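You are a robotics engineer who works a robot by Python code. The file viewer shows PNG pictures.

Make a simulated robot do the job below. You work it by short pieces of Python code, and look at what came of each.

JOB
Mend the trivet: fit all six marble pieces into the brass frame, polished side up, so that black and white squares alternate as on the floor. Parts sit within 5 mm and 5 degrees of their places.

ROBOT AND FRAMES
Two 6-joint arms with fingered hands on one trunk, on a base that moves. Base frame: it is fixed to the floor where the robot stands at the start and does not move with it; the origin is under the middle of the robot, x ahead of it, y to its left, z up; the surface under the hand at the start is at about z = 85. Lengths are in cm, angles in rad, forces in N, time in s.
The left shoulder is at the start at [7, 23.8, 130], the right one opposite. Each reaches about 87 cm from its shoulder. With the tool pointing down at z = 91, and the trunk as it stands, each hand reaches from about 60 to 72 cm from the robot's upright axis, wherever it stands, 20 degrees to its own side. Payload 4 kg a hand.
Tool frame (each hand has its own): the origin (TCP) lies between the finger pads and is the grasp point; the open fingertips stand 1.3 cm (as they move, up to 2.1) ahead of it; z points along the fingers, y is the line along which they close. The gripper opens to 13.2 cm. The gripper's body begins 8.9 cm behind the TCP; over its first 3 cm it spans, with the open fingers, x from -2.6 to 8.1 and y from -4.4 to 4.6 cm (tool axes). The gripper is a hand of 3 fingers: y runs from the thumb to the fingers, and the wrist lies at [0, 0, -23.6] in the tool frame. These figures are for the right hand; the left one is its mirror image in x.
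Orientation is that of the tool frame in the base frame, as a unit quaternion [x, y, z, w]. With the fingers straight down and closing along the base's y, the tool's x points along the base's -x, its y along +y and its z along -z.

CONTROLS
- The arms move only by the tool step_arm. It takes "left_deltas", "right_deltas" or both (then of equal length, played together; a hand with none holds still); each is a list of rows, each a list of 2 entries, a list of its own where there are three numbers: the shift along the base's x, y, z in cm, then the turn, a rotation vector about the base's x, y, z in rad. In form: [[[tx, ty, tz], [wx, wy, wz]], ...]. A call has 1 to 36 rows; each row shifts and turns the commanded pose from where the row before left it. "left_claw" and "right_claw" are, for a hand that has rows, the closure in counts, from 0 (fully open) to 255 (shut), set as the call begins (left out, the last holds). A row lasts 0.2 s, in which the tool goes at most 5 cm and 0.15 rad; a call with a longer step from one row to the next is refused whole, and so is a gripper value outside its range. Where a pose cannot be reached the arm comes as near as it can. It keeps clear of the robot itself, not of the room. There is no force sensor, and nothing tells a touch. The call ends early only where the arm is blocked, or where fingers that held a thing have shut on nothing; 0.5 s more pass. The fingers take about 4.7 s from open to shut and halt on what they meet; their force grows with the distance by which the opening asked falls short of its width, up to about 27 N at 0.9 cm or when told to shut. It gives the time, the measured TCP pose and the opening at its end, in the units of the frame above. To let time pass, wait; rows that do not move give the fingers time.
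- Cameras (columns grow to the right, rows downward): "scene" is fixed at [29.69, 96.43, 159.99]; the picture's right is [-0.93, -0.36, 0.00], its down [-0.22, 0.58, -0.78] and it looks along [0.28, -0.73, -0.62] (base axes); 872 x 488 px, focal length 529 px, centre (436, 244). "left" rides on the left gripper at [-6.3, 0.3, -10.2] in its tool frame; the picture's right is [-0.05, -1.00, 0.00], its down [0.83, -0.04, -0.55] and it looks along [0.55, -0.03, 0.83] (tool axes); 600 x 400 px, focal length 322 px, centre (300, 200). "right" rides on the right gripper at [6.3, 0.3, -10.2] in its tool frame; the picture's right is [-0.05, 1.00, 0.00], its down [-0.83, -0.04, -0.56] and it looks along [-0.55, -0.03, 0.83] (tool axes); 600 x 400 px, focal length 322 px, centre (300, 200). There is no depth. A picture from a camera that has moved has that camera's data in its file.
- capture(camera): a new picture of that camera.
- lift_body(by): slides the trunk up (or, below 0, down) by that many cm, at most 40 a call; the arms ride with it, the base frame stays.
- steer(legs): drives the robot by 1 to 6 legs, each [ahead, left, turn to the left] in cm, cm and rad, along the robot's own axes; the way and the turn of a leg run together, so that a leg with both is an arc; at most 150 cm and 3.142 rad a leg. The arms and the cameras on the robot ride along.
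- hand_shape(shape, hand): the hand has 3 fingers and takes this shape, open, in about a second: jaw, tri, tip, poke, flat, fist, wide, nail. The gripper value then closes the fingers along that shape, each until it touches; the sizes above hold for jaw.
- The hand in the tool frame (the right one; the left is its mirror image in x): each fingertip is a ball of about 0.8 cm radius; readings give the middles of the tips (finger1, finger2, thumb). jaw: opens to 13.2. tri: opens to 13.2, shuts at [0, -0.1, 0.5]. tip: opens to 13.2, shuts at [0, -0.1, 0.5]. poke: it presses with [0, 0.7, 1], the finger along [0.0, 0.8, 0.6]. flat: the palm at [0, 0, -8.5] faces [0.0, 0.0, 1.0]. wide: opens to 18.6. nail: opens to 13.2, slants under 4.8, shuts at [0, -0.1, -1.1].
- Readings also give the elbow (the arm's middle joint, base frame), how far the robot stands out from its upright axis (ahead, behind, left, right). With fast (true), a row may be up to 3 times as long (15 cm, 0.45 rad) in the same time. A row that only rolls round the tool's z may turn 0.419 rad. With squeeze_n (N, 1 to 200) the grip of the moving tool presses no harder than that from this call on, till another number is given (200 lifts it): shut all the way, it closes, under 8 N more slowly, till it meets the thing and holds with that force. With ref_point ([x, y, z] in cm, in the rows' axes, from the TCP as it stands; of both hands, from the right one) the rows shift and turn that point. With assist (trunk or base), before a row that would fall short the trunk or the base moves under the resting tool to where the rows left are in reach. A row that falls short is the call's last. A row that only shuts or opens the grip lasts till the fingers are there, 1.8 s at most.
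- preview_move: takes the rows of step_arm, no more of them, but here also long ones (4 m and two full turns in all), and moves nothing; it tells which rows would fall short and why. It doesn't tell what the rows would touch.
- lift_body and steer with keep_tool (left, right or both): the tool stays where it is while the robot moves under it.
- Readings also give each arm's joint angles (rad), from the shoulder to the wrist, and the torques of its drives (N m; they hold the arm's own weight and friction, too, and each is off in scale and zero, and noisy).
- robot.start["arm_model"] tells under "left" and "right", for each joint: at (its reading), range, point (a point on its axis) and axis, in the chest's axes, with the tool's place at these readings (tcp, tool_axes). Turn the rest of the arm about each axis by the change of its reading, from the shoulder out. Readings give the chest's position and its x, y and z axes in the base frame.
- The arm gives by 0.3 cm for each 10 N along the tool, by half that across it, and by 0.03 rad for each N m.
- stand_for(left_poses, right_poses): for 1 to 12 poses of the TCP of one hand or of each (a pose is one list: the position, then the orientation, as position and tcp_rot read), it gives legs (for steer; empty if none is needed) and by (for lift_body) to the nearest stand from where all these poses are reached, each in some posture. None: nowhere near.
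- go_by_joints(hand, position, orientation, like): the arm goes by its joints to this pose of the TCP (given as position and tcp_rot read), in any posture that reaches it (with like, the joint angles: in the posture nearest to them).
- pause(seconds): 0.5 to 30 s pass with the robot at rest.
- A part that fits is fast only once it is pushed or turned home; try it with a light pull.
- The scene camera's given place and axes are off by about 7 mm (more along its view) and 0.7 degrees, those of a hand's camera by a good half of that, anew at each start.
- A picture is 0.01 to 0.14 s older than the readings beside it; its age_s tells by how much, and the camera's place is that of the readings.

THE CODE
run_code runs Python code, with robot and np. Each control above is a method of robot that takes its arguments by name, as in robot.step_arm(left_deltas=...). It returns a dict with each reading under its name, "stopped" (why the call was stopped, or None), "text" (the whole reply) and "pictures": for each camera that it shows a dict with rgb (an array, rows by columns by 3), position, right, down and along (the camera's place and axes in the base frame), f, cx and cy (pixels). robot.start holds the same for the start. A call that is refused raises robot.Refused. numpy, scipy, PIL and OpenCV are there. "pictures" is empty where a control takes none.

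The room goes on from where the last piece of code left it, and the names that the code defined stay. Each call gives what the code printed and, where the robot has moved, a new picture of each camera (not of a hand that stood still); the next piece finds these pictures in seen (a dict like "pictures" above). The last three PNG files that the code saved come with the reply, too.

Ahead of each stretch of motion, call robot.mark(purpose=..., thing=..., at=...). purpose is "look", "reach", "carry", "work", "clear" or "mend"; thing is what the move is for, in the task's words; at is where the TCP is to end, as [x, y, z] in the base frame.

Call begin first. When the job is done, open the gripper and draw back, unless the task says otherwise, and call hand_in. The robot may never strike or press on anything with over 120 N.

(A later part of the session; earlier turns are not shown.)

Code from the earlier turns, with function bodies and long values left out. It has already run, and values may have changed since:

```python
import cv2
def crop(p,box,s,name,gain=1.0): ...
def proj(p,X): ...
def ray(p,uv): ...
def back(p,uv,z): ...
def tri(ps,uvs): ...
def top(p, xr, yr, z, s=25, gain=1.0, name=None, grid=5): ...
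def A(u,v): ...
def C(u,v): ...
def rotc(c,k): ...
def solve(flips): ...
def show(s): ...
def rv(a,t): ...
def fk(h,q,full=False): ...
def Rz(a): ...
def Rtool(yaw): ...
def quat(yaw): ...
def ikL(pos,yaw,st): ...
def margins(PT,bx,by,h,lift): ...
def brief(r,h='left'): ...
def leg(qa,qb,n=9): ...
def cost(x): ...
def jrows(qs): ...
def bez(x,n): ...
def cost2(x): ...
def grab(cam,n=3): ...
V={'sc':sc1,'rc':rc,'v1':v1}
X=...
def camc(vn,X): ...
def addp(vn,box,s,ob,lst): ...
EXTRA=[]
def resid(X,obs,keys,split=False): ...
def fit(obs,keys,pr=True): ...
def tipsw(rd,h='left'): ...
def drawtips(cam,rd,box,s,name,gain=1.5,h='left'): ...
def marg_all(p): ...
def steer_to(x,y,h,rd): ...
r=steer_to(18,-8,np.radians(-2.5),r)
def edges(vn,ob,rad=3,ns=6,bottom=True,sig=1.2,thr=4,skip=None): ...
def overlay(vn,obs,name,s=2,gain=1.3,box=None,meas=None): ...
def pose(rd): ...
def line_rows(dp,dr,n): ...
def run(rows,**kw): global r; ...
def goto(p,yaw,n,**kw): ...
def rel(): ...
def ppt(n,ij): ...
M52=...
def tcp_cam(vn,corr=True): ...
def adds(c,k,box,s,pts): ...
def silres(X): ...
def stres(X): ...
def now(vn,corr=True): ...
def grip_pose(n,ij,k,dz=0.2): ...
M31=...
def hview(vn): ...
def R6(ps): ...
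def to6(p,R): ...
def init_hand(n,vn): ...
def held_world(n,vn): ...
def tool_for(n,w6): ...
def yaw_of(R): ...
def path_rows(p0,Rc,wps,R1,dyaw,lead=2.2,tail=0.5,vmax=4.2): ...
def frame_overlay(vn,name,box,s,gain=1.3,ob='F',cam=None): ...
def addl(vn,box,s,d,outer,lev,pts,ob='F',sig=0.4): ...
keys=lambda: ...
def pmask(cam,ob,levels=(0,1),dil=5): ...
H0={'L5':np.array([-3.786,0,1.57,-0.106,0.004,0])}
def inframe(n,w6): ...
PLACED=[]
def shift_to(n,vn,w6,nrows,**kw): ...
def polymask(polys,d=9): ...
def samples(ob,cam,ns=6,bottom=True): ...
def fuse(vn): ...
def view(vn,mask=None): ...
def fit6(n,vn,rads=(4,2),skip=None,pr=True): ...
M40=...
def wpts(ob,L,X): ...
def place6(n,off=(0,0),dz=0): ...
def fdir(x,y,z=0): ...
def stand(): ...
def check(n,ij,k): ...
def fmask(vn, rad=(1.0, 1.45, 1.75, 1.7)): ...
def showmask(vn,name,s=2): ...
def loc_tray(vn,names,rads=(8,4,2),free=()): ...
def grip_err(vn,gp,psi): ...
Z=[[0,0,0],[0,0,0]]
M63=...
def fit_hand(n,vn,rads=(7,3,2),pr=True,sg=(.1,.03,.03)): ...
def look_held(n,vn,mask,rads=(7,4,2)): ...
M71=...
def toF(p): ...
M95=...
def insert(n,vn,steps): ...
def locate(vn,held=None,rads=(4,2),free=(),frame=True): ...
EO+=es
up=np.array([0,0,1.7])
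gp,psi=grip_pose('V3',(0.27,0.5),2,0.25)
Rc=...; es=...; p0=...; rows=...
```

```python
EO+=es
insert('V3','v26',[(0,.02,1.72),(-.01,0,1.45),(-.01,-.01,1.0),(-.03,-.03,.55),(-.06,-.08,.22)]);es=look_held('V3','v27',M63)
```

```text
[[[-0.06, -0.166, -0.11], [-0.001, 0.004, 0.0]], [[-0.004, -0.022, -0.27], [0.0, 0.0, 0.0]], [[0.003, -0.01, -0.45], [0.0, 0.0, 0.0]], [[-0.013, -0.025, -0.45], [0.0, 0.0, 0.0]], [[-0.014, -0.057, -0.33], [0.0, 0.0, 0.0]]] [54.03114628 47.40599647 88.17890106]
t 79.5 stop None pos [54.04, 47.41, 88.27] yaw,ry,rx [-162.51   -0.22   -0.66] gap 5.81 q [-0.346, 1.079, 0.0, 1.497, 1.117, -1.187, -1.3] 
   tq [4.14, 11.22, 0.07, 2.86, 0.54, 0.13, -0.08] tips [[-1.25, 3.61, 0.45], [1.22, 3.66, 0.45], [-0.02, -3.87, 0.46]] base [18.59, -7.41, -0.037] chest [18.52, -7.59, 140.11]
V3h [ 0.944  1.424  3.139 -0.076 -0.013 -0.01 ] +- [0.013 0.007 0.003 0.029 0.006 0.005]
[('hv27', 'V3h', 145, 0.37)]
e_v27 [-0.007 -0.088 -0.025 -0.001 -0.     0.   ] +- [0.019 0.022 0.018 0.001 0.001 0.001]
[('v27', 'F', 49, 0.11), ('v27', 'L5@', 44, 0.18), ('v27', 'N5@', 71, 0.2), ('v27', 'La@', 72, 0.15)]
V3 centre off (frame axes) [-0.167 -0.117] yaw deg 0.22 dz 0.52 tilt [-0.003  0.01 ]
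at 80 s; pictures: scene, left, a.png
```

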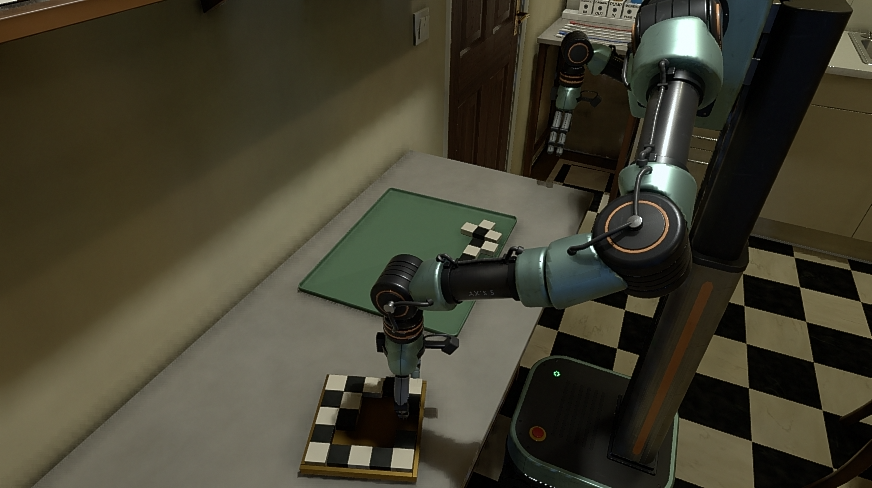

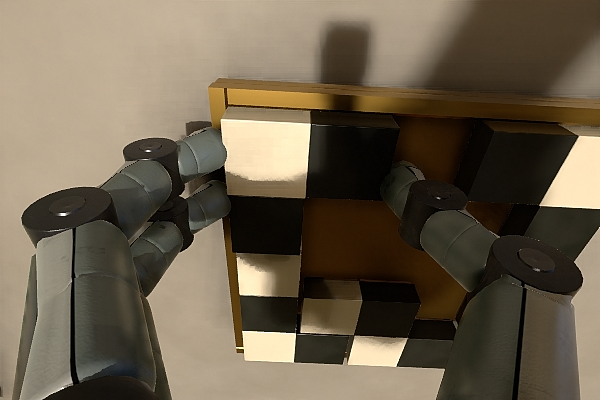

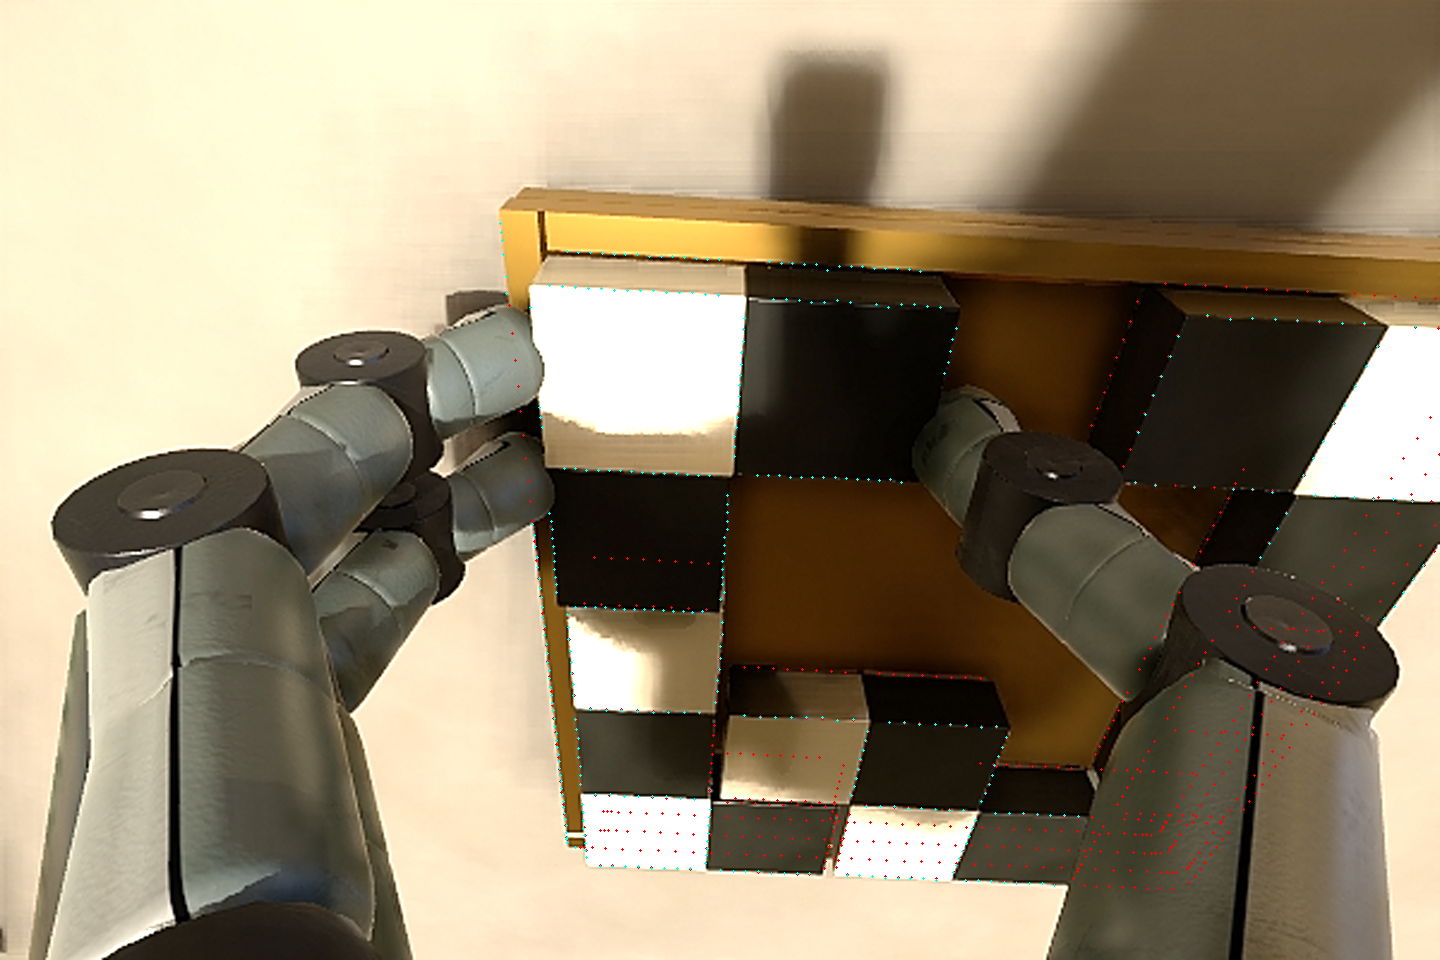

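```python
def refit_hand(n,vn,skipboxes=(),rads=(3,2),sg=(.1,.03,.03)):
    sk=np.zeros((400,600),np.uint8)
    for x0,y0,x1,y1 in skipboxes: sk[y0:y1,x0:x1]=1
    old=EXTRA[:];EXTRA[:]=[lambda X:(X[n+'h']-H0[n])[3:]/sg]
    for rad in rads:
        e=edges(hview(vn),n+'h',rad,ns=14,bottom=False,sig=.6,skip=sk);fit([e],[n+'h'],rad==rads[-1])
    EXTRA[:]=old;inframe(n,held_world(n,vn));return e
X['V3h']=np.array([0.867,1.476,3.135,-0.278,-0.014,0.005]);refit_hand('V3','v26',[(225,247,305,262)])
e=refit_hand('V3','v27',[(225,247,305,262)])
crop(V['v27'],(195,70,415,280),5,'a.png',1.8)
crop(V['v27']['scene'],(360,360,445,445),11,'b.png',2)
```

```text
V3h [ 0.88   1.478  3.135 -0.255 -0.015  0.001] +- [0.011 0.006 0.002 0.024 0.005 0.006]
[('hv26', 'V3h', 102, 0.15)]
V3 centre off (frame axes) [0.094 0.159] yaw deg -0.0 dz 1.85 tilt [0.001 0.   ]
V3h [ 0.87   1.418  3.135 -0.213 -0.01   0.005] +- [0.011 0.006 0.002 0.023 0.005 0.006]
[('hv27', 'V3h', 104, 0.18)]
V3 centre off (frame axes) [-0.089 -0.116] yaw deg -0.01 dz 0.39 tilt [-0.001 -0.006]
at 80 s; pictures: a.png, b.png
```

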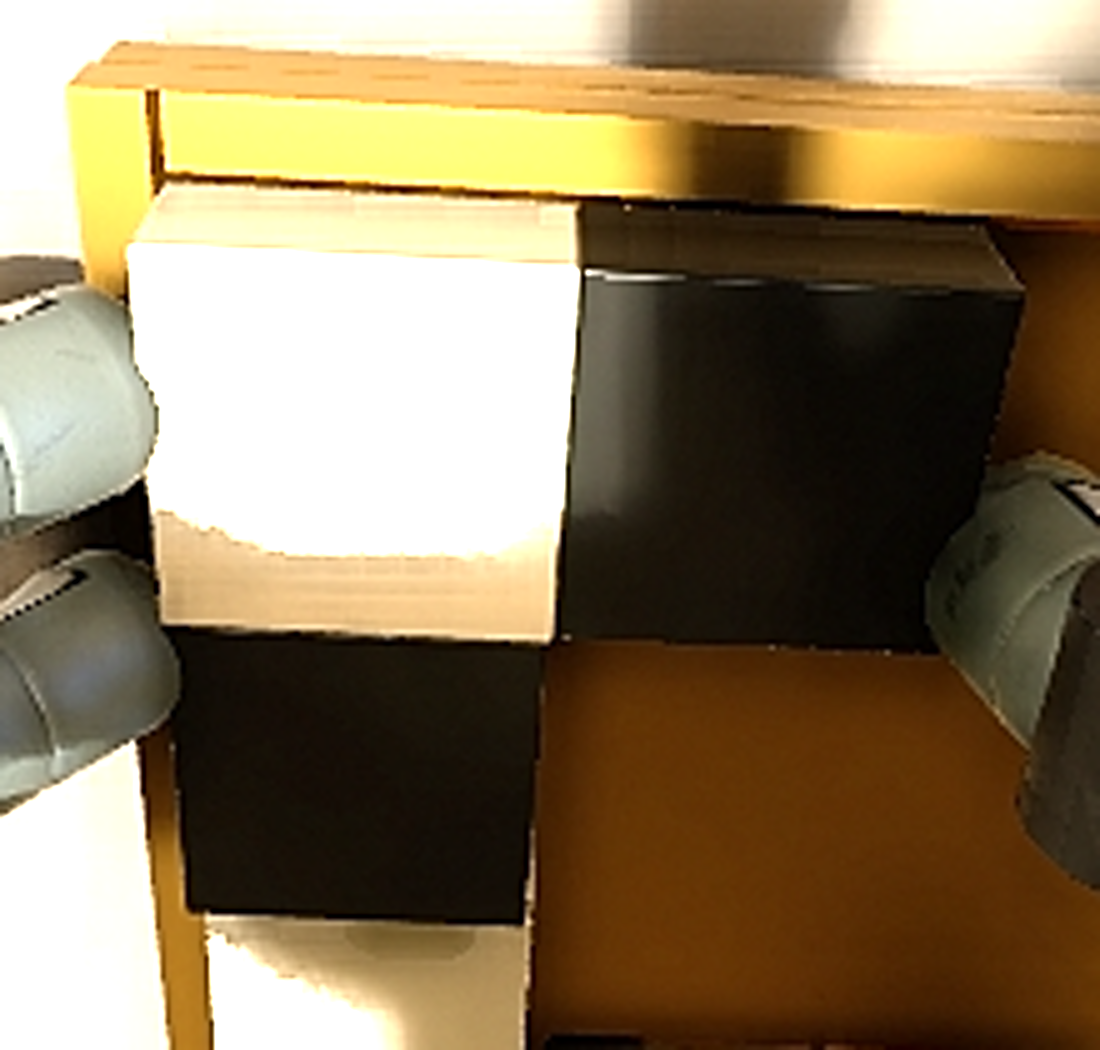

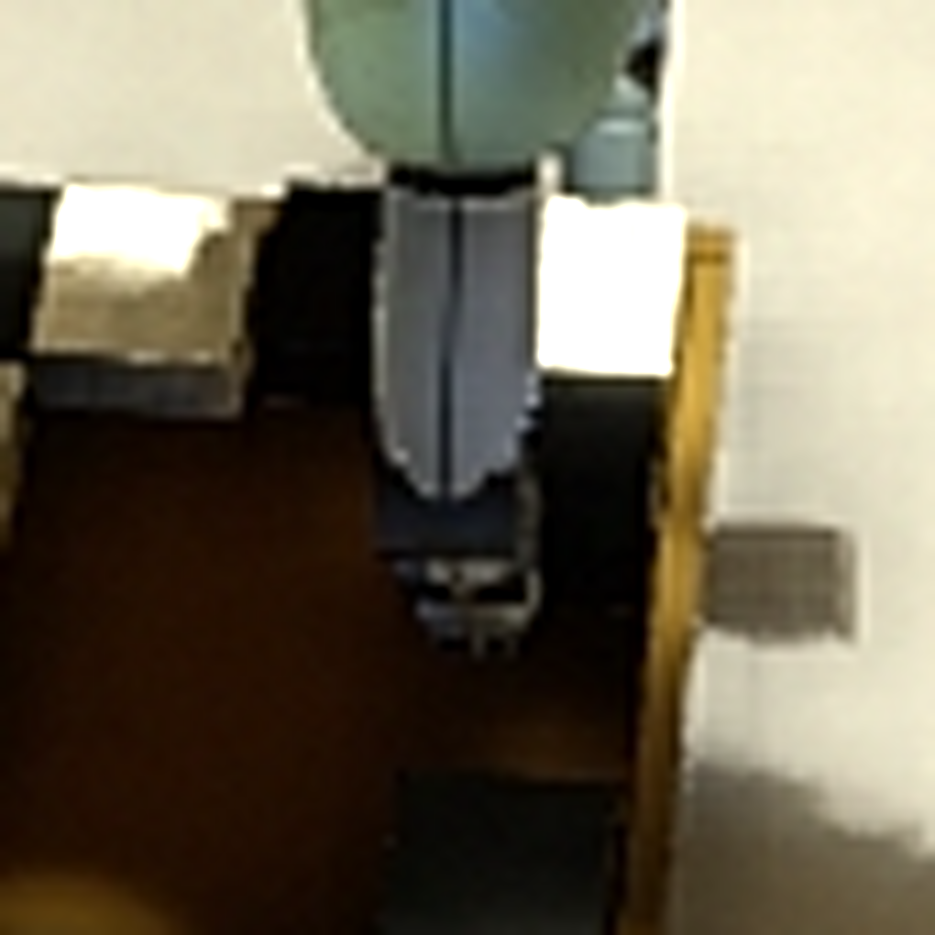

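```python
run([[fdir(.03,.09,-.03).tolist(),[0,0,0]]])
robot.mark(purpose='clear',thing='three-square marble piece',at=r['left_position'])
run([Z],left_claw=118);view('v28',M71)
X['V3@']=place6('V3',(-.05,-.05))[:3];PLACED.append('V3')
es=locate('v28',None,(6,3,2),free=['V3@']);inframe('V3',X['V3@']);fit6('V3','v28',(4,2),skip=pmask(camc('v28',X),'La@',(0,),9))
overlay('v28',['F']+[k+'@' for k in PLACED],'a.png',2.4,meas=es)
```

```text
t 80.0 stop None pos [54.09, 47.44, 88.12] yaw,ry,rx [-162.4    -0.12   -0.79] gap 5.81 q [-0.337, 1.072, 0.0, 1.489, 1.115, -1.192, -1.309] 
   tq [4.37, 12.8, 0.0, 2.39, 0.16, 0.42, -0.09] tips [[-1.25, 3.61, 0.45], [1.22, 3.66, 0.45], [-0.02, -3.87, 0.46]] base [18.59, -7.41, -0.037] chest [18.56, -7.61, 140.09]
t 81.8 stop None pos [54.19, 47.33, 87.95] yaw,ry,rx [-162.51   -0.22   -0.66] gap 7.01 q [-0.34, 1.072, 0.0, 1.494, 1.11, -1.19, -1.304] 
   tq [3.98, 12.88, 0.05, 2.44, -0.18, 0.18, -0.03] tips [[-1.27, 4.32, 0.44], [1.24, 4.28, 0.48], [0.01, -4.47, 0.38]] base [18.59, -7.42, -0.037] chest [18.61, -7.76, 140.12]
e_v28 [-0.052 -0.141  0.062 -0.001 -0.    -0.   ] +- [0.018 0.022 0.016 0.001 0.001 0.001]
V3@ [53.729 45.761  0.301] +- [0.016 0.01  0.003]
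[('v28', 'F', 64, 0.11), ('v28', 'L5@', 40, 0.18), ('v28', 'N5@', 71, 0.16), ('v28', 'La@', 72, 0.17), ('v28', 'V3@', 71, 0.17)]
V3 centre off (frame axes) [ 0.023 -0.075] yaw deg 0.1
V3w [53.737 45.76   0.302 87.684  0.003  0.006] +- [0.009 0.005 0.002 0.018 0.005 0.005]
[('v28', 'V3w', 107, 0.15)]
V3 centre off (frame axes) [ 0.029 -0.078] yaw deg 0.15 dz -0.02 tilt [0.003 0.006]
at 82 s; pictures: scene, left, a.png
```

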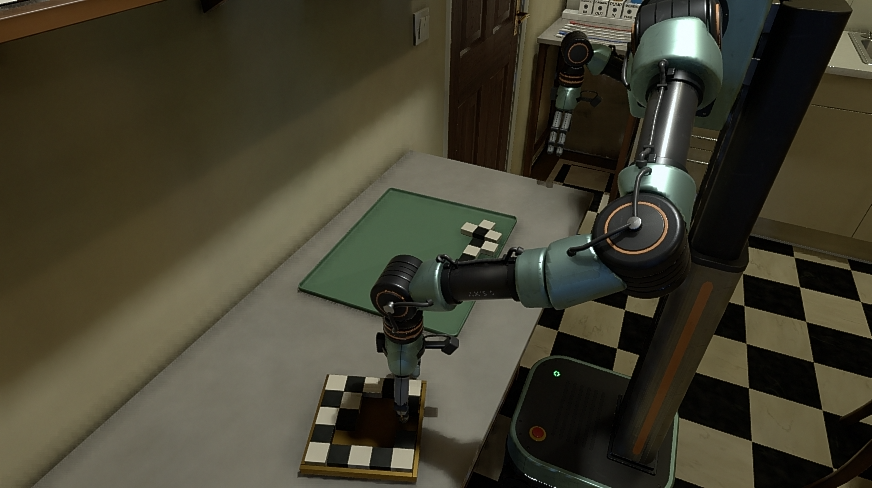

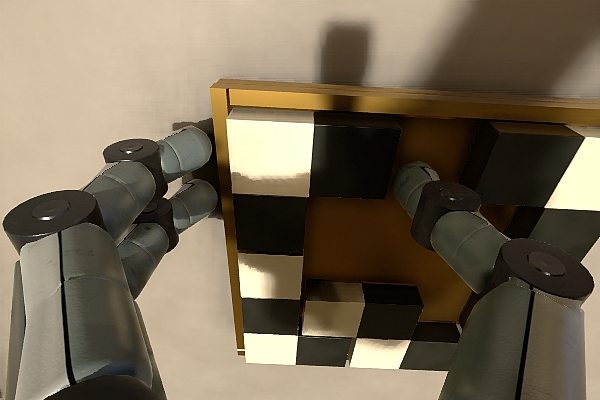

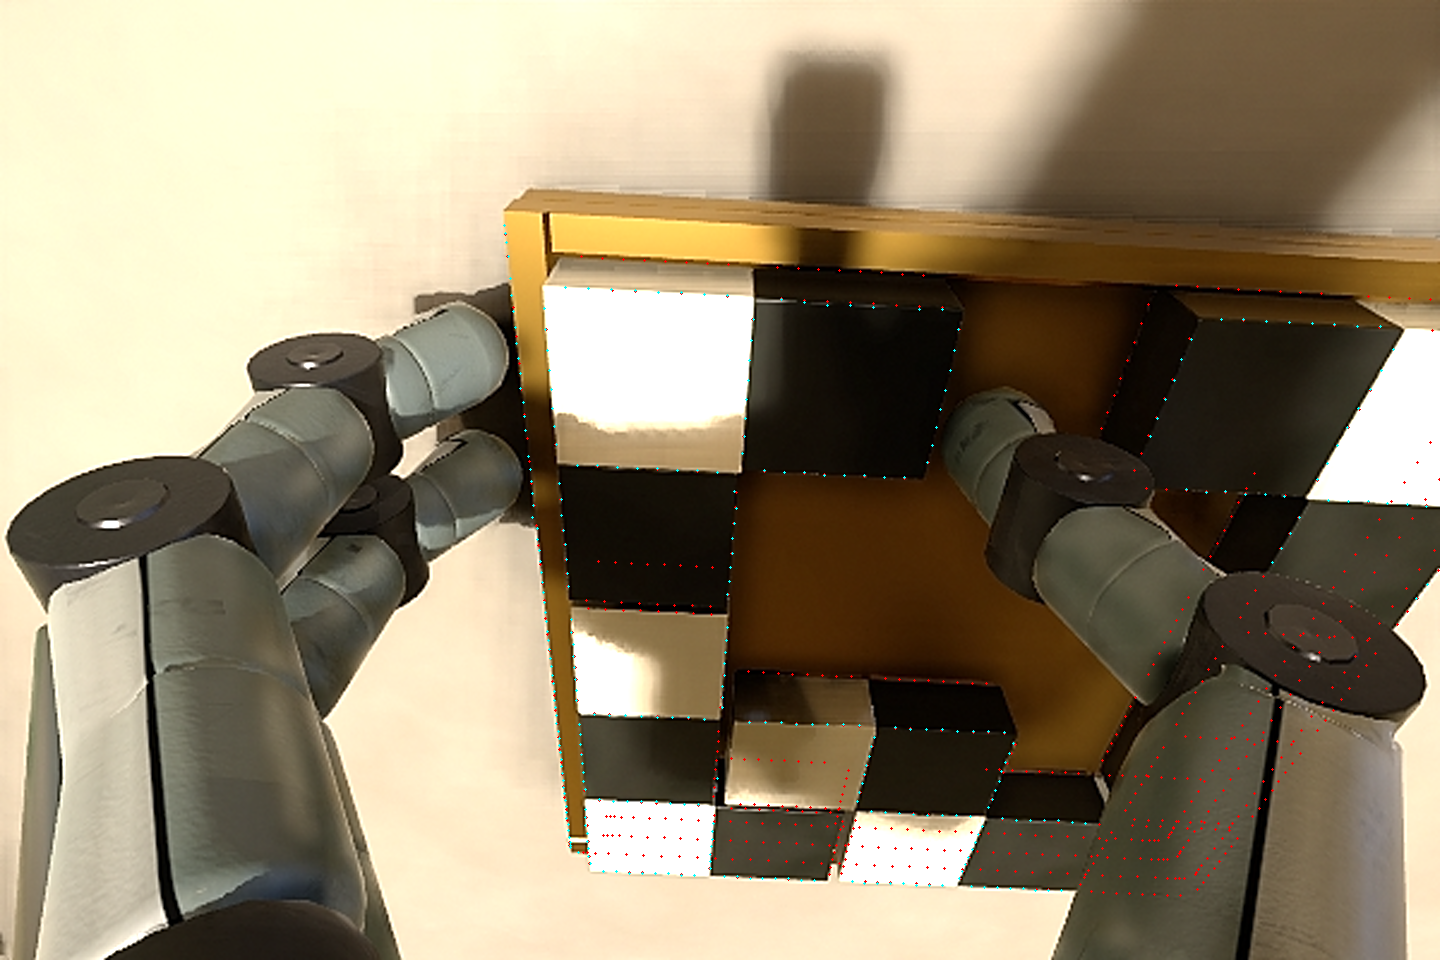

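```python
EO+=es
ST=np.array([(bx,by,h,l) for bx in np.arange(-12,10,.5) for by in np.arange(-4,16,.5) for h in np.arange(-36,-15,1) for l in(10.1,14,16)],float)
G={'Lb':(0,.9),'T4':(0,-.5)};M={}
for n in G:
    w=place6(n);pl=w[:2]+(Rz(w[2])@np.r_[G[n],0])[:2]*3.2;pk=ppt(n,G[n]);print(n,pk,pl)
    M[n]=np.array([marg_all([*pk,87.3]),marg_all([*pk,89.8]),marg_all([*pl,89]),marg_all([*pl,90.3])])
mm=np.min([M[n].min(0) for n in G],0)
for l in(10.1,14,16):
    for i in np.argsort(-mm+99*(ST[:,3]!=l))[:3]: print(round(float(mm[i]),1),ST[i].tolist(),{n:M[n][:,i].round(1).tolist() for n in G})
```

```text
Lb [56.317472    4.99549709] [57.81730834 54.13567758]
T4 [56.37377436 -4.14215154] [53.32498479 52.41479726]
2.4 [-4.0, 6.0, -25.0, 10.1] {'Lb': [6.8, 8.1, 2.4, 3.0], 'T4': [3.0, 2.6, 3.7, 2.6]}
2.3 [-4.5, 7.0, -26.0, 10.1] {'Lb': [6.4, 7.7, 2.6, 3.2], 'T4': [2.5, 3.2, 3.5, 2.3]}
2.3 [-4.5, 6.5, -26.0, 10.1] {'Lb': [6.6, 7.9, 2.4, 3.0], 'T4': [2.7, 3.5, 3.4, 2.3]}
2.7 [-1.5, 6.5, -27.0, 14.0] {'Lb': [7.0, 8.5, 2.8, 3.4], 'T4': [3.2, 2.9, 4.0, 2.7]}
2.6 [-2.0, 7.0, -27.0, 14.0] {'Lb': [6.5, 7.9, 2.7, 3.3], 'T4': [2.6, 2.9, 4.4, 3.1]}
2.6 [-1.5, 7.0, -27.0, 14.0] {'Lb': [6.9, 8.3, 3.0, 3.7], 'T4': [2.9, 2.6, 4.0, 2.7]}
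2.9 [-0.5, 7.5, -29.0, 16.0] {'Lb': [6.8, 8.4, 3.0, 3.7], 'T4': [2.9, 3.6, 4.2, 2.9]}
2.8 [0.0, 6.5, -28.0, 16.0] {'Lb': [7.2, 8.8, 2.8, 3.5], 'T4': [3.4, 3.1, 4.4, 3.1]}
2.8 [-0.5, 7.0, -29.0, 16.0] {'Lb': [7.0, 8.5, 2.8, 3.5], 'T4': [3.2, 3.9, 4.2, 2.9]}
at 82 s; pictures: none, as the robot has not moved
```

```python
robot.mark(purpose='clear',thing='three-square marble piece',at=[56.5,43.5,91.7])
run([[[0,0,.7],[0,0,0]],[[0,0,1.4],[0,0,0]],[[2.4,-3.8,1.6],[0,0,0]]])
gp,psi=grip_pose('Lb',(0,.9),-1,0.33)
robot.mark(purpose='reach',thing='short L marble piece with the black corner',at=gp.tolist())
r=steer_to(-4,6,np.radians(-25),r);brief(r)
check('Lb',(0,.9),-1);check('T4',(0,-.5),0)
p0,Rc=pose(r)
rows=path_rows(p0,Rc,[gp+[0,5,4.3],gp+[0,0,2.2],gp],Rtool(psi),np.radians(94),lead=0,tail=2.3);print(len(rows))
if r['stopped'] is None:
    run(rows,left_claw=165);view('v29',np.maximum(M52,M40))
    es=loc_tray('v29',['Lb']);grip_err('v29',gp,psi)
    overlay('v29',['Lb','T4'],'a.png',2,meas=es)
```

```text
t 82.9 stop None pos [56.5, 43.56, 91.94] yaw,ry,rx [-162.4    -0.24   -0.78] gap 7.02 q [-0.298, 1.094, 0.0, 1.639, 1.087, -1.299, -1.166] 
   tq [4.89, 11.81, 0.03, 2.16, -0.03, 0.19, -0.11] tips [[-1.27, 4.32, 0.44], [1.24, 4.28, 0.48], [0.01, -4.47, 0.38]] base [18.59, -7.42, -0.037] chest [18.71, -7.72, 140.16]
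t 85.3 stop None pos [50.25, 38.57, 91.93] yaw,ry,rx [174.84   0.15  -0.8 ] gap 7.02 q [-0.298, 1.096, 0.0, 1.641, 1.091, -1.302, -1.166] 
   tq [5.68, 11.82, -0.06, 2.24, -0.14, 0.02, -0.1] tips [[-1.27, 4.32, 0.44], [1.24, 4.28, 0.48], [0.01, -4.47, 0.38]] base [-4.2, 5.82, -0.438] chest [-4.46, 5.88, 140.25]
Lb -1 [56.4  5.  87.3] -93 [ 0.47  0.03  0.    1.12  0.02 -1.59  0.38] [[ 6.9 20.1 44.7 12.4]]
Lb -1 [56.4  5.  89.8] -93 [ 0.47  0.03  0.    1.21  0.02 -1.67  0.38] [[ 8.1 19.2 42.5 10. ]]
Lb -1 [57.8 54.1 88. ] 107 [ 0.28  0.92  0.    0.67  0.92 -1.28 -3.11] [[ 1.9 69.2  9.2 21.8]]
Lb -1 [57.8 54.1 90. ] 107 [ 0.21  0.96  0.    0.78  0.98 -1.32 -3.05] [[ 2.8 68.5  7.3 20.6]]
T4 0 [56.4 -4.1 87.3] -9 [ 0.65 -0.13  0.    0.82 -0.1  -1.48  1.93] [[ 3.2 14.7 59.9 16. ]]
T4 0 [56.4 -4.1 89.8] -9 [ 0.63 -0.13  0.    0.93 -0.11 -1.57  1.93] [[ 4.4 13.8 57.6 13.2]]
T4 0 [53.3 52.4 88. ] 287 [-0.11  1.03  0.    1.06  1.14 -1.22  0.27] [[ 6.  62.4  4.5 23.7]]
T4 0 [53.3 52.4 90. ] 287 [-0.18  1.1   0.    1.13  1.21 -1.22  0.32] [[ 7.  61.7  2.8 23.7]]
15
t 89.2 stop None pos [56.39, 4.98, 87.29] yaw,ry,rx [-92.76   0.32   0.17] gap 4.57 q [0.459, 0.026, 0.0, 1.152, 0.024, -1.614, 0.375] 
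   tq [14.46, 0.76, 0.01, 5.45, 0.0, 0.16, -0.1] tips [[-1.18, 3.1, 0.51], [1.17, 3.11, 0.53], [-0.01, -3.2, 0.41]] base [-4.21, 5.83, -0.438] chest [-4.25, 5.55, 140.17]
e_v29 [ 0.069 -0.024  0.001  0.001 -0.001  0.003] +- [0.026 0.022 0.029 0.002 0.002 0.002]
[('v29', 'Lb', 104, 0.37)]
grip err tool axes [ 0.07 -0.09  0.03] yaw 0.02
at 89 s; pictures: scene, right, left, a.png
```

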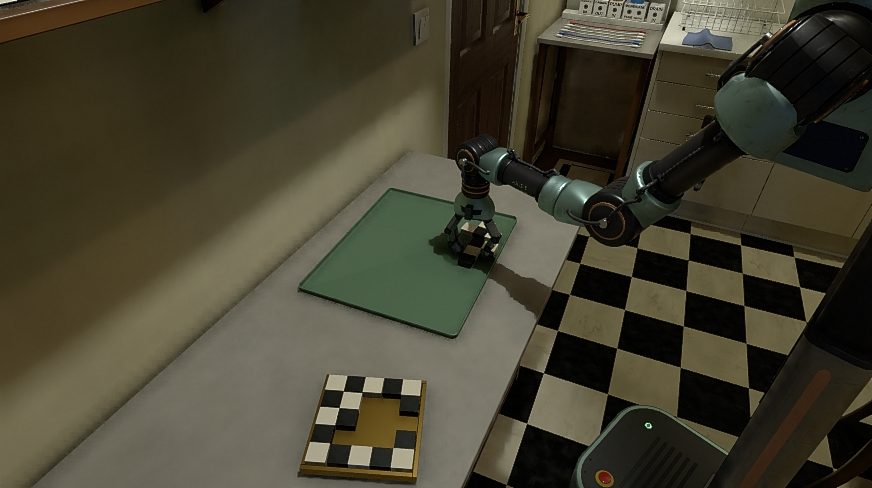

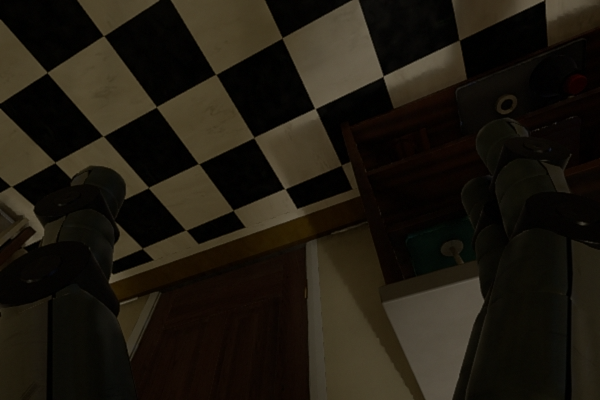

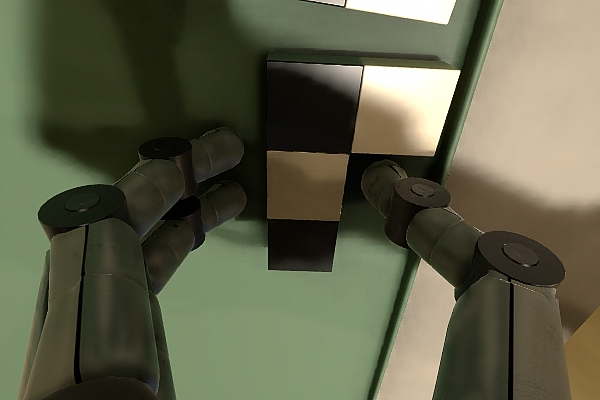

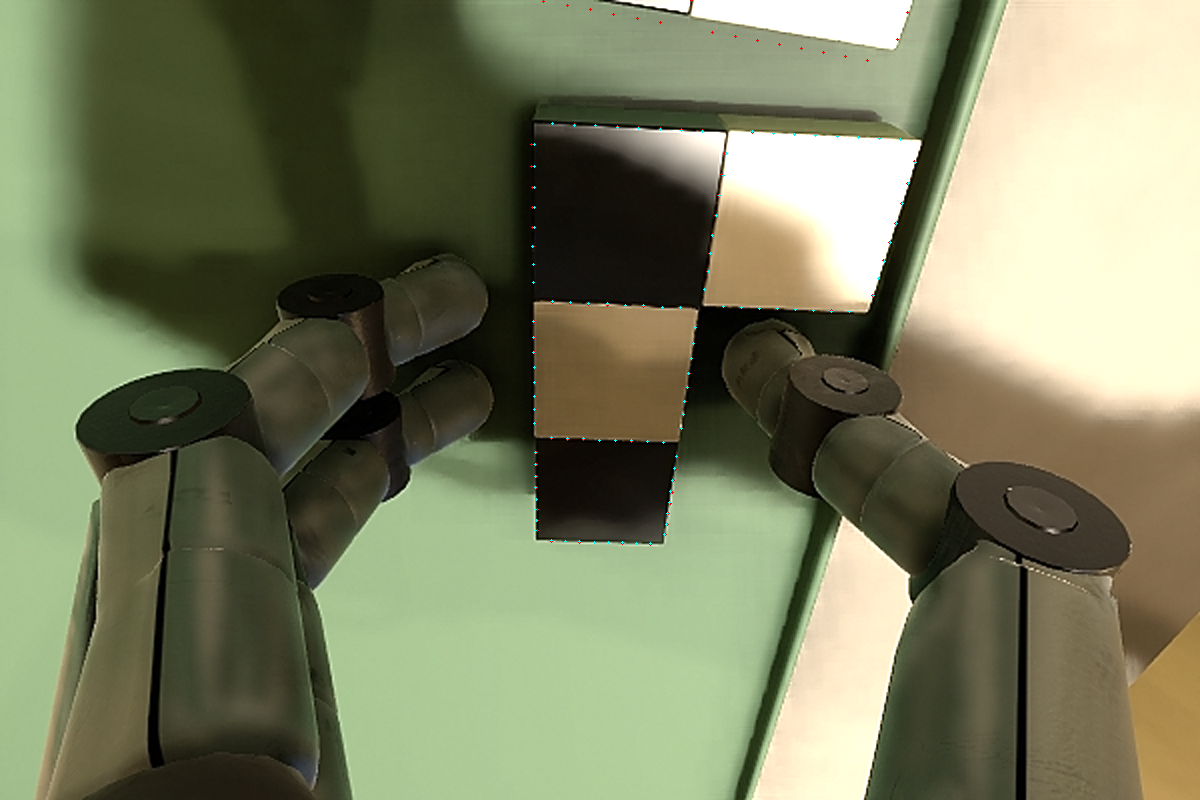

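```python
ST=np.array([(bx,by,h,l) for bx in np.arange(-12,20,1) for by in np.arange(-8,26,1) for h in np.arange(-50,10,1.) for l in(10.1,)],float)
M={}
for n in G:
    w=place6(n);pl=w[:2]+(Rz(w[2])@np.r_[G[n],0])[:2]*3.2;pk=ppt(n,G[n])
    M[n]=np.array([marg_all([*pk,87.3]),marg_all([*pk,89.5]),marg_all([*pl,89]),marg_all([*pl,90.1])])
    if n=='Lb': plb=pl
cand=np.where((M['Lb'][2:].min(0)>0.8)&(M['T4'][:2].min(0)>0.3))[0];print(len(cand));out=[]
for i in cand:
    st=(ST[i,0],ST[i,1],np.radians(ST[i,2]),10.2)
    q7=[[x for x in ikL([*plb,z],np.radians(107.1),st) if x[5]<0][0][6] for z in(89,90.1)]
    if max(np.abs(q7))<2.975: out.append((round(float(min(M['Lb'][2:,i].min(),M['T4'][:,i].min())),1),ST[i].tolist(),np.round(q7,2).tolist(),M['Lb'][2:,i].round(1).tolist(),M['T4'][:,i].round(1).tolist()))
out.sort(reverse=True)
for o in out[:12]: print(o)
```

```text
1875
(4.6, [19.0, -5.0, -50.0, 10.1], [2.16, 2.09], [4.8, 4.7], [8.3, 7.9, 5.6, 4.6])
(4.3, [18.0, -5.0, -50.0, 10.1], [2.19, 2.12], [4.5, 4.5], [9.2, 7.9, 5.2, 4.3])
(4.2, [19.0, -6.0, -49.0, 10.1], [2.19, 2.12], [4.2, 4.7], [8.5, 7.9, 5.6, 4.6])
(3.9, [19.0, -6.0, -50.0, 10.1], [2.19, 2.14], [3.9, 4.4], [8.9, 7.3, 6.4, 5.5])
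(3.9, [18.0, -6.0, -49.0, 10.1], [2.22, 2.16], [3.9, 4.4], [9.3, 7.6, 5.2, 4.2])
(3.9, [17.0, -5.0, -50.0, 10.1], [2.23, 2.16], [4.2, 4.3], [9.4, 7.6, 4.9, 3.9])
(3.8, [19.0, -4.0, -50.0, 10.1], [2.11, 2.03], [4.8, 3.8], [7.7, 7.4, 4.8, 3.8])
(3.8, [19.0, -5.0, -49.0, 10.1], [2.15, 2.07], [4.8, 3.9], [7.9, 7.6, 4.7, 3.8])
(3.7, [19.0, -6.0, -48.0, 10.1], [2.18, 2.11], [4.5, 4.0], [8.2, 7.8, 4.7, 3.7])
(3.7, [19.0, -7.0, -47.0, 10.1], [2.21, 2.14], [3.9, 4.1], [8.4, 8.1, 4.7, 3.7])
(3.6, [19.0, -7.0, -48.0, 10.1], [2.21, 2.16], [3.6, 4.1], [8.8, 7.6, 5.5, 4.6])
(3.6, [18.0, -6.0, -50.0, 10.1], [2.23, 2.17], [3.6, 4.1], [8.8, 7.0, 6.1, 5.1])
at 89 s; pictures: none, as the robot has not moved
```

```python
def okbase(bx,by,h):
    h=np.radians(h)
    return all(bx+23.5*np.cos(h)-sy*np.sin(h)<48.8+.08*(by+23.5*np.sin(h)+sy*np.cos(h))-4 for sy in(-20,20))
w=place6('T4');plt4=w[:2]+(Rz(w[2])@np.r_[G['T4'],0])[:2]*3.2
def qof(p,yaw,st):
    q=ikL(p,yaw,st);return None if q is None else [x for x in q if x[5]<0][0].round(2)
k=0
for o in out:
    if okbase(*o[1][:3]):
        st=(o[1][0],o[1][1],np.radians(o[1][2]),10.2)
        print(o,qof([*plb,89],np.radians(107),st),qof([*plt4,89],np.radians(-73),st));k+=1
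        if k>6:break
print()
for o in [o for o in out if o[1][2]>=-30][:8]:
    st=(o[1][0],o[1][1],np.radians(o[1][2]),10.2);print(o,qof([*plb,89],np.radians(107),st),qof([*plt4,89],np.radians(-73),st))
check('Lb',(0,1.2),1);check('Lb',(-.2,1),2);check('Lb',(0,1),0)
```

```text
(2.8, [13.0, -5.0, -50.0, 10.1], [2.36, 2.31], [2.8, 3.3], [8.4, 6.7, 3.8, 2.9]) [-1.47  1.08  0.    0.85  2.99 -0.67  2.36] [-1.66  1.1   0.    1.09 -2.98 -0.53 -1.02]
(2.4, [12.0, -5.0, -50.0, 10.1], [2.4, 2.35], [2.4, 2.9], [8.3, 6.5, 3.6, 2.7]) [-1.43  1.08  0.    0.82  2.95 -0.7   2.4 ] [-1.65  1.11  0.    1.07 -3.01 -0.54 -0.98]
(2.3, [13.0, -6.0, -49.0, 10.1], [2.39, 2.34], [2.3, 2.7], [8.2, 6.4, 3.9, 2.9]) [-1.41  1.07  0.    0.8   2.93 -0.71  2.38] [-1.63  1.1   0.    1.05 -3.03 -0.55 -0.98]
(2.1, [13.0, -5.0, -49.0, 10.1], [2.36, 2.3], [3.1, 3.1], [9.1, 7.3, 3.0, 2.1]) [-1.48  1.11  0.    0.88  3.01 -0.66  2.36] [-1.68  1.14  0.    1.11 -2.93 -0.52 -1.04]
(2.1, [13.0, -6.0, -48.0, 10.1], [2.39, 2.33], [2.5, 3.0], [8.9, 7.1, 3.1, 2.1]) [-1.43  1.1   0.    0.82  2.94 -0.69  2.39] [-1.65  1.14  0.    1.07 -3.   -0.54 -1.  ]
(2.1, [11.0, -5.0, -50.0, 10.1], [2.43, 2.38], [2.1, 2.5], [8.2, 6.4, 3.5, 2.5]) [-1.39  1.08  0.    0.78  2.9  -0.72  2.43] [-1.63  1.12  0.    1.05 -3.04 -0.55 -0.94]
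(2.1, [-4.0, 8.0, -26.0, 10.1], [-2.95, -2.92], [3.5, 4.0], [2.4, 2.2, 3.1, 2.1]) [ 0.07  0.99  0.    0.92  1.05 -1.29 -2.95] [-0.28  1.13  0.    1.22  1.24 -1.16  0.41]

(2.1, [-4.0, 8.0, -26.0, 10.1], [-2.95, -2.92], [3.5, 4.0], [2.4, 2.2, 3.1, 2.1]) [ 0.07  0.99  0.    0.92  1.05 -1.29 -2.95] [-0.28  1.13  0.    1.22  1.24 -1.16  0.41]
(1.6, [-4.0, 10.0, -27.0, 10.1], [-2.87, -2.84], [4.5, 5.0], [1.7, 1.7, 2.6, 1.6]) [ 0.    1.    0.    1.    1.08 -1.28 -2.87] [-0.33  1.15  0.    1.28  1.26 -1.14  0.48]
(1.6, [-5.0, 9.0, -28.0, 10.1], [-2.93, -2.9], [3.4, 3.9], [1.9, 2.9, 2.6, 1.6]) [ 0.04  1.01  0.    0.91  1.08 -1.27 -2.93] [-0.32  1.15  0.    1.22  1.29 -1.13  0.43]
(1.6, [-5.0, 8.0, -28.0, 10.1], [-2.97, -2.94], [2.9, 3.4], [2.4, 3.4, 2.5, 1.6]) [ 0.06  1.01  0.    0.87  1.09 -1.27 -2.97] [-0.32  1.16  0.    1.19  1.31 -1.12  0.39]
(1.5, [-4.0, 9.0, -26.0, 10.1], [-2.91, -2.89], [3.9, 4.5], [1.8, 1.5, 3.2, 2.2]) [ 0.06  0.98  0.    0.96  1.04 -1.3  -2.91] [-0.27  1.12  0.    1.25  1.22 -1.17  0.44]
(1.5, [-4.0, 9.0, -27.0, 10.1], [-2.9, -2.88], [4.1, 4.6], [2.2, 2.4, 2.4, 1.5]) [ 0.01  1.01  0.    0.96  1.09 -1.27 -2.9 ] [-0.33  1.16  0.    1.26  1.28 -1.13  0.45]
(1.5, [-5.0, 9.0, -27.0, 10.1], [-2.94, -2.91], [3.3, 3.8], [1.5, 2.5, 3.3, 2.3]) [ 0.09  0.98  0.    0.9   1.04 -1.29 -2.94] [-0.26  1.12  0.    1.21  1.23 -1.17  0.42]
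(1.5, [-6.0, 9.0, -29.0, 10.1], [-2.96, -2.93], [2.7, 3.2], [1.5, 2.5, 2.7, 1.8]) [ 0.08  1.    0.    0.85  1.08 -1.27 -2.96] [-0.3   1.15  0.    1.17  1.3  -1.13  0.4 ]
Lb 1 [56.3  6.  87.3] 87 [ 0.44  0.05  0.    1.17  0.04 -1.61 -2.77] [[ 7.6 20.6 42.4 11.9]]
Lb 1 [56.3  6.  89.8] 87 [ 0.44  0.05  0.    1.25  0.05 -1.69 -2.77] [[ 8.9 19.7 40.2  9.5]]
Lb 1 [58.1 53.2 88. ] 287 [ 0.26  0.91  0.    0.71  0.92 -1.29  0.06] [[ 2.1 68.5  9.1 21.6]]
Lb 1 [58.1 53.2 90. ] 287 [ 0.2   0.96  0.    0.81  0.98 -1.33  0.11] [[ 3.  67.7  7.3 20.5]]
Lb 2 [55.7  5.3 87.3] 177 [ 0.43  0.03  0.    1.19  0.03 -1.62 -1.19] [[ 7.8 19.5 42.8 11.7]]
Lb 2 [55.7  5.3 89.8] 177 [ 0.43  0.03  0.    1.27  0.03 -1.7  -1.19] [[ 9.1 18.6 40.7  9.3]]
Lb 2 [58.5 54.  88. ] 377 [ 0.33  0.9   0.    0.61  0.89 -1.28  1.57] [[ 1.4 70.   9.7 21.9]]
Lb 2 [58.5 54.  90. ] 377 [ 0.26  0.95  0.    0.73  0.95 -1.32  1.63] [[ 2.3 69.2  7.8 20.5]]
Lb 0 [56.3  5.4 87.3] -3 [ 0.45  0.04  0.    1.16  0.03 -1.61  1.94] [[ 7.4 20.3 43.2 12. ]]
Lb 0 [56.3  5.4 89.8] -3 [ 0.45  0.04  0.    1.24  0.04 -1.69  1.95] [[ 8.6 19.4 41.1  9.6]]
Lb 0 [57.9 53.8 88. ] 197 [ 0.26  0.92  0.    0.69  0.93 -1.28 -1.53] [[ 2.  69.1  9.  21.8]]
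Lb 0 [57.9 53.8 90. ] 197 [ 0.2   0.97  0.    0.79  0.99 -1.32 -1.48] [[ 2.9 68.3  7.1 20.6]]
at 89 s; pictures: none, as the robot has not moved
```

```python
es=loc_tray('v29',['Lb','T4'],(3,2),free=['Lb']);EO+=es
run([Z,Z],left_claw=255,squeeze_n=13);view('v30',M31)
init_hand('Lb','v29');H0['Lb']=X['Lbh'].copy();print(X['Lbh']);e=fit_hand('Lb','v30')
if 2.3<r['left_finger_gap']<3.05 and abs(X['Lbh'][3]-H0['Lb'][3])<0.15:
    pt,Rt=tool_for('Lb',place6('Lb',(-0.15,0.11),1.95));print(pt,np.degrees(yaw_of(Rt)))
    robot.mark(purpose='carry',thing='short L marble piece with the black corner',at=tool_for('Lb',place6('Lb',dz=1))[0].tolist())
    run([[[0,0,.7],[0,0,0]],[[0,.3,1.2],[0,0,0]],[[0,2,1.6],[0,0,0]]])
    x0,y0,h0=r['robot x, y, heading'];r=steer_to(x0+.5,y0+4.2,h0-np.radians(1.6),r);brief(r)
    check('Lb',(0,.9),-1);check('T4',(0,-.5),0)
    p0,Rc=pose(r)
    rows=path_rows(p0,Rc,[pt+[0,-3,0.7],pt],Rt,np.radians(-159),lead=0);print(len(rows))
    run(rows);es=look_held('Lb','v31',M31)
```

```text
e_v29 [ 0.     0.     0.009  0.     0.    -0.   ] +- [0.09  0.09  0.027 0.002 0.002 0.002]
Lb [56.099  2.13  -0.054] +- [0.094 0.093 0.003]
[('v29', 'Lb', 104, 0.18)]
t 90.8 stop None pos [56.38, 4.96, 87.25] yaw,ry,rx [-92.75   0.32   0.01] gap 2.67 q [0.459, 0.026, 0.0, 1.152, 0.024, -1.614, 0.375] 
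   tq [14.34, 0.42, 0.08, 6.32, -0.12, 0.13, -0.07] tips [[-1.18, 2.11, 0.47], [1.29, 2.14, 0.55], [0.01, -2.15, 0.42]] base [-4.21, 5.83, -0.438] chest [-4.24, 5.55, 140.17]
[ 2.81813535 -0.18920867  1.56484612 -0.36363305  0.00543266 -0.00125697]
Lbh [ 2.802 -0.116  1.559 -0.328  0.012 -0.002] +- [0.008 0.007 0.001 0.025 0.005 0.003]
[('hv30', 'Lbh', 152, 0.2)]
[57.53571208 54.24466006 89.98800021] 107.82358538818518
t 92.0 stop None pos [56.3, 7.28, 90.95] yaw,ry,rx [-92.75   0.32   0.01] gap 2.67 q [0.422, 0.075, 0.0, 1.316, 0.072, -1.742, 0.367] 
   tq [14.64, 0.91, 0.13, 6.01, -0.19, 0.07, -0.07] tips [[-1.18, 2.11, 0.47], [1.29, 2.14, 0.55], [0.01, -2.15, 0.42]] base [-4.21, 5.83, -0.438] chest [-4.22, 5.54, 140.17]
t 93.5 stop None pos [56.9, 9.98, 90.91] yaw,ry,rx [-94.3    0.32   0.01] gap 2.67 q [0.426, 0.077, 0.0, 1.314, 0.073, -1.744, 0.367] 
   tq [14.78, 0.79, 0.02, 6.1, -0.03, 0.2, -0.09] tips [[-1.18, 2.11, 0.47], [1.29, 2.14, 0.55], [0.01, -2.15, 0.42]] base [-4.07, 10.18, -0.47] chest [-3.74, 10.07, 140.17]
Lb -1 [56.3  5.  87.3] -93 [ 0.49 -0.03  0.    1.1  -0.02 -1.59  0.42] [[ 6.5 17.8 47.9 12.6]]
Lb -1 [56.3  5.  89.8] -93 [ 0.48 -0.03  0.    1.18 -0.03 -1.67  0.42] [[ 7.7 16.9 45.7 10.2]]
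Lb -1 [57.8 54.1 88. ] 107 [ 0.06  0.96  0.    0.95  1.02 -1.28 -2.9 ] [[ 4.5 63.9  6.9 21.8]]
Lb -1 [57.8 54.1 90. ] 107 [ 0.01  1.01  0.    1.02  1.08 -1.3  -2.86] [[ 5.5 63.2  5.1 21.2]]
T4 0 [56.4 -4.1 87.3] -9 [ 0.71 -0.16  0.    0.72 -0.13 -1.43  2.  ] [[ 2.2 13.1 64.3 17.2]]
T4 0 [56.4 -4.1 89.8] -9 [ 0.68 -0.17  0.    0.84 -0.13 -1.53  1.99] [[ 3.4 12.1 61.9 14.3]]
T4 0 [53.3 52.4 88. ] 287 [-0.26  1.08  0.    1.24  1.18 -1.17  0.45] [[ 8.7 57.3  3.  25.1]]
T4 0 [53.3 52.4 90. ] 287 [-0.33  1.17  0.    1.3   1.27 -1.15  0.49] [[ 9.7 56.6  1.3 25.7]]
21
t 98.9 stop None pos [57.63, 53.93, 90.12] yaw,ry,rx [107.98  -0.48   0.08] gap 2.67 q [-0.04, 1.038, 0.0, 1.073, 1.108, -1.283, -2.808] 
   tq [5.85, 15.56, 0.09, 2.51, -0.08, 0.02, -0.03] tips [[-1.18, 2.11, 0.47], [1.29, 2.14, 0.55], [0.01, -2.15, 0.42]] base [-4.07, 10.16, -0.47] chest [-3.75, 10.05, 140.17]
Lbh [ 2.817 -0.09   1.563 -0.356  0.     0.01 ] +- [0.007 0.006 0.002 0.024 0.006 0.003]
[('hv31', 'Lbh', 151, 0.2)]
e_v31 [-0.053 -0.028 -0.051  0.     0.     0.   ] +- [0.024 0.018 0.012 0.001 0.001 0.001]
[('v31', 'F', 46, 0.11), ('v31', 'L5@', 61, 0.36), ('v31', 'N5@', 34, 0.2), ('v31', 'La@', 35, 0.2), ('v31', 'V3@', 18, 0.15)]
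Lb centre off (frame axes) [-0.281 -0.153] yaw deg 0.33 dz 2.0 tilt [-0.007 -0.01 ]
at 99 s; pictures: scene, right, left, a.png
```

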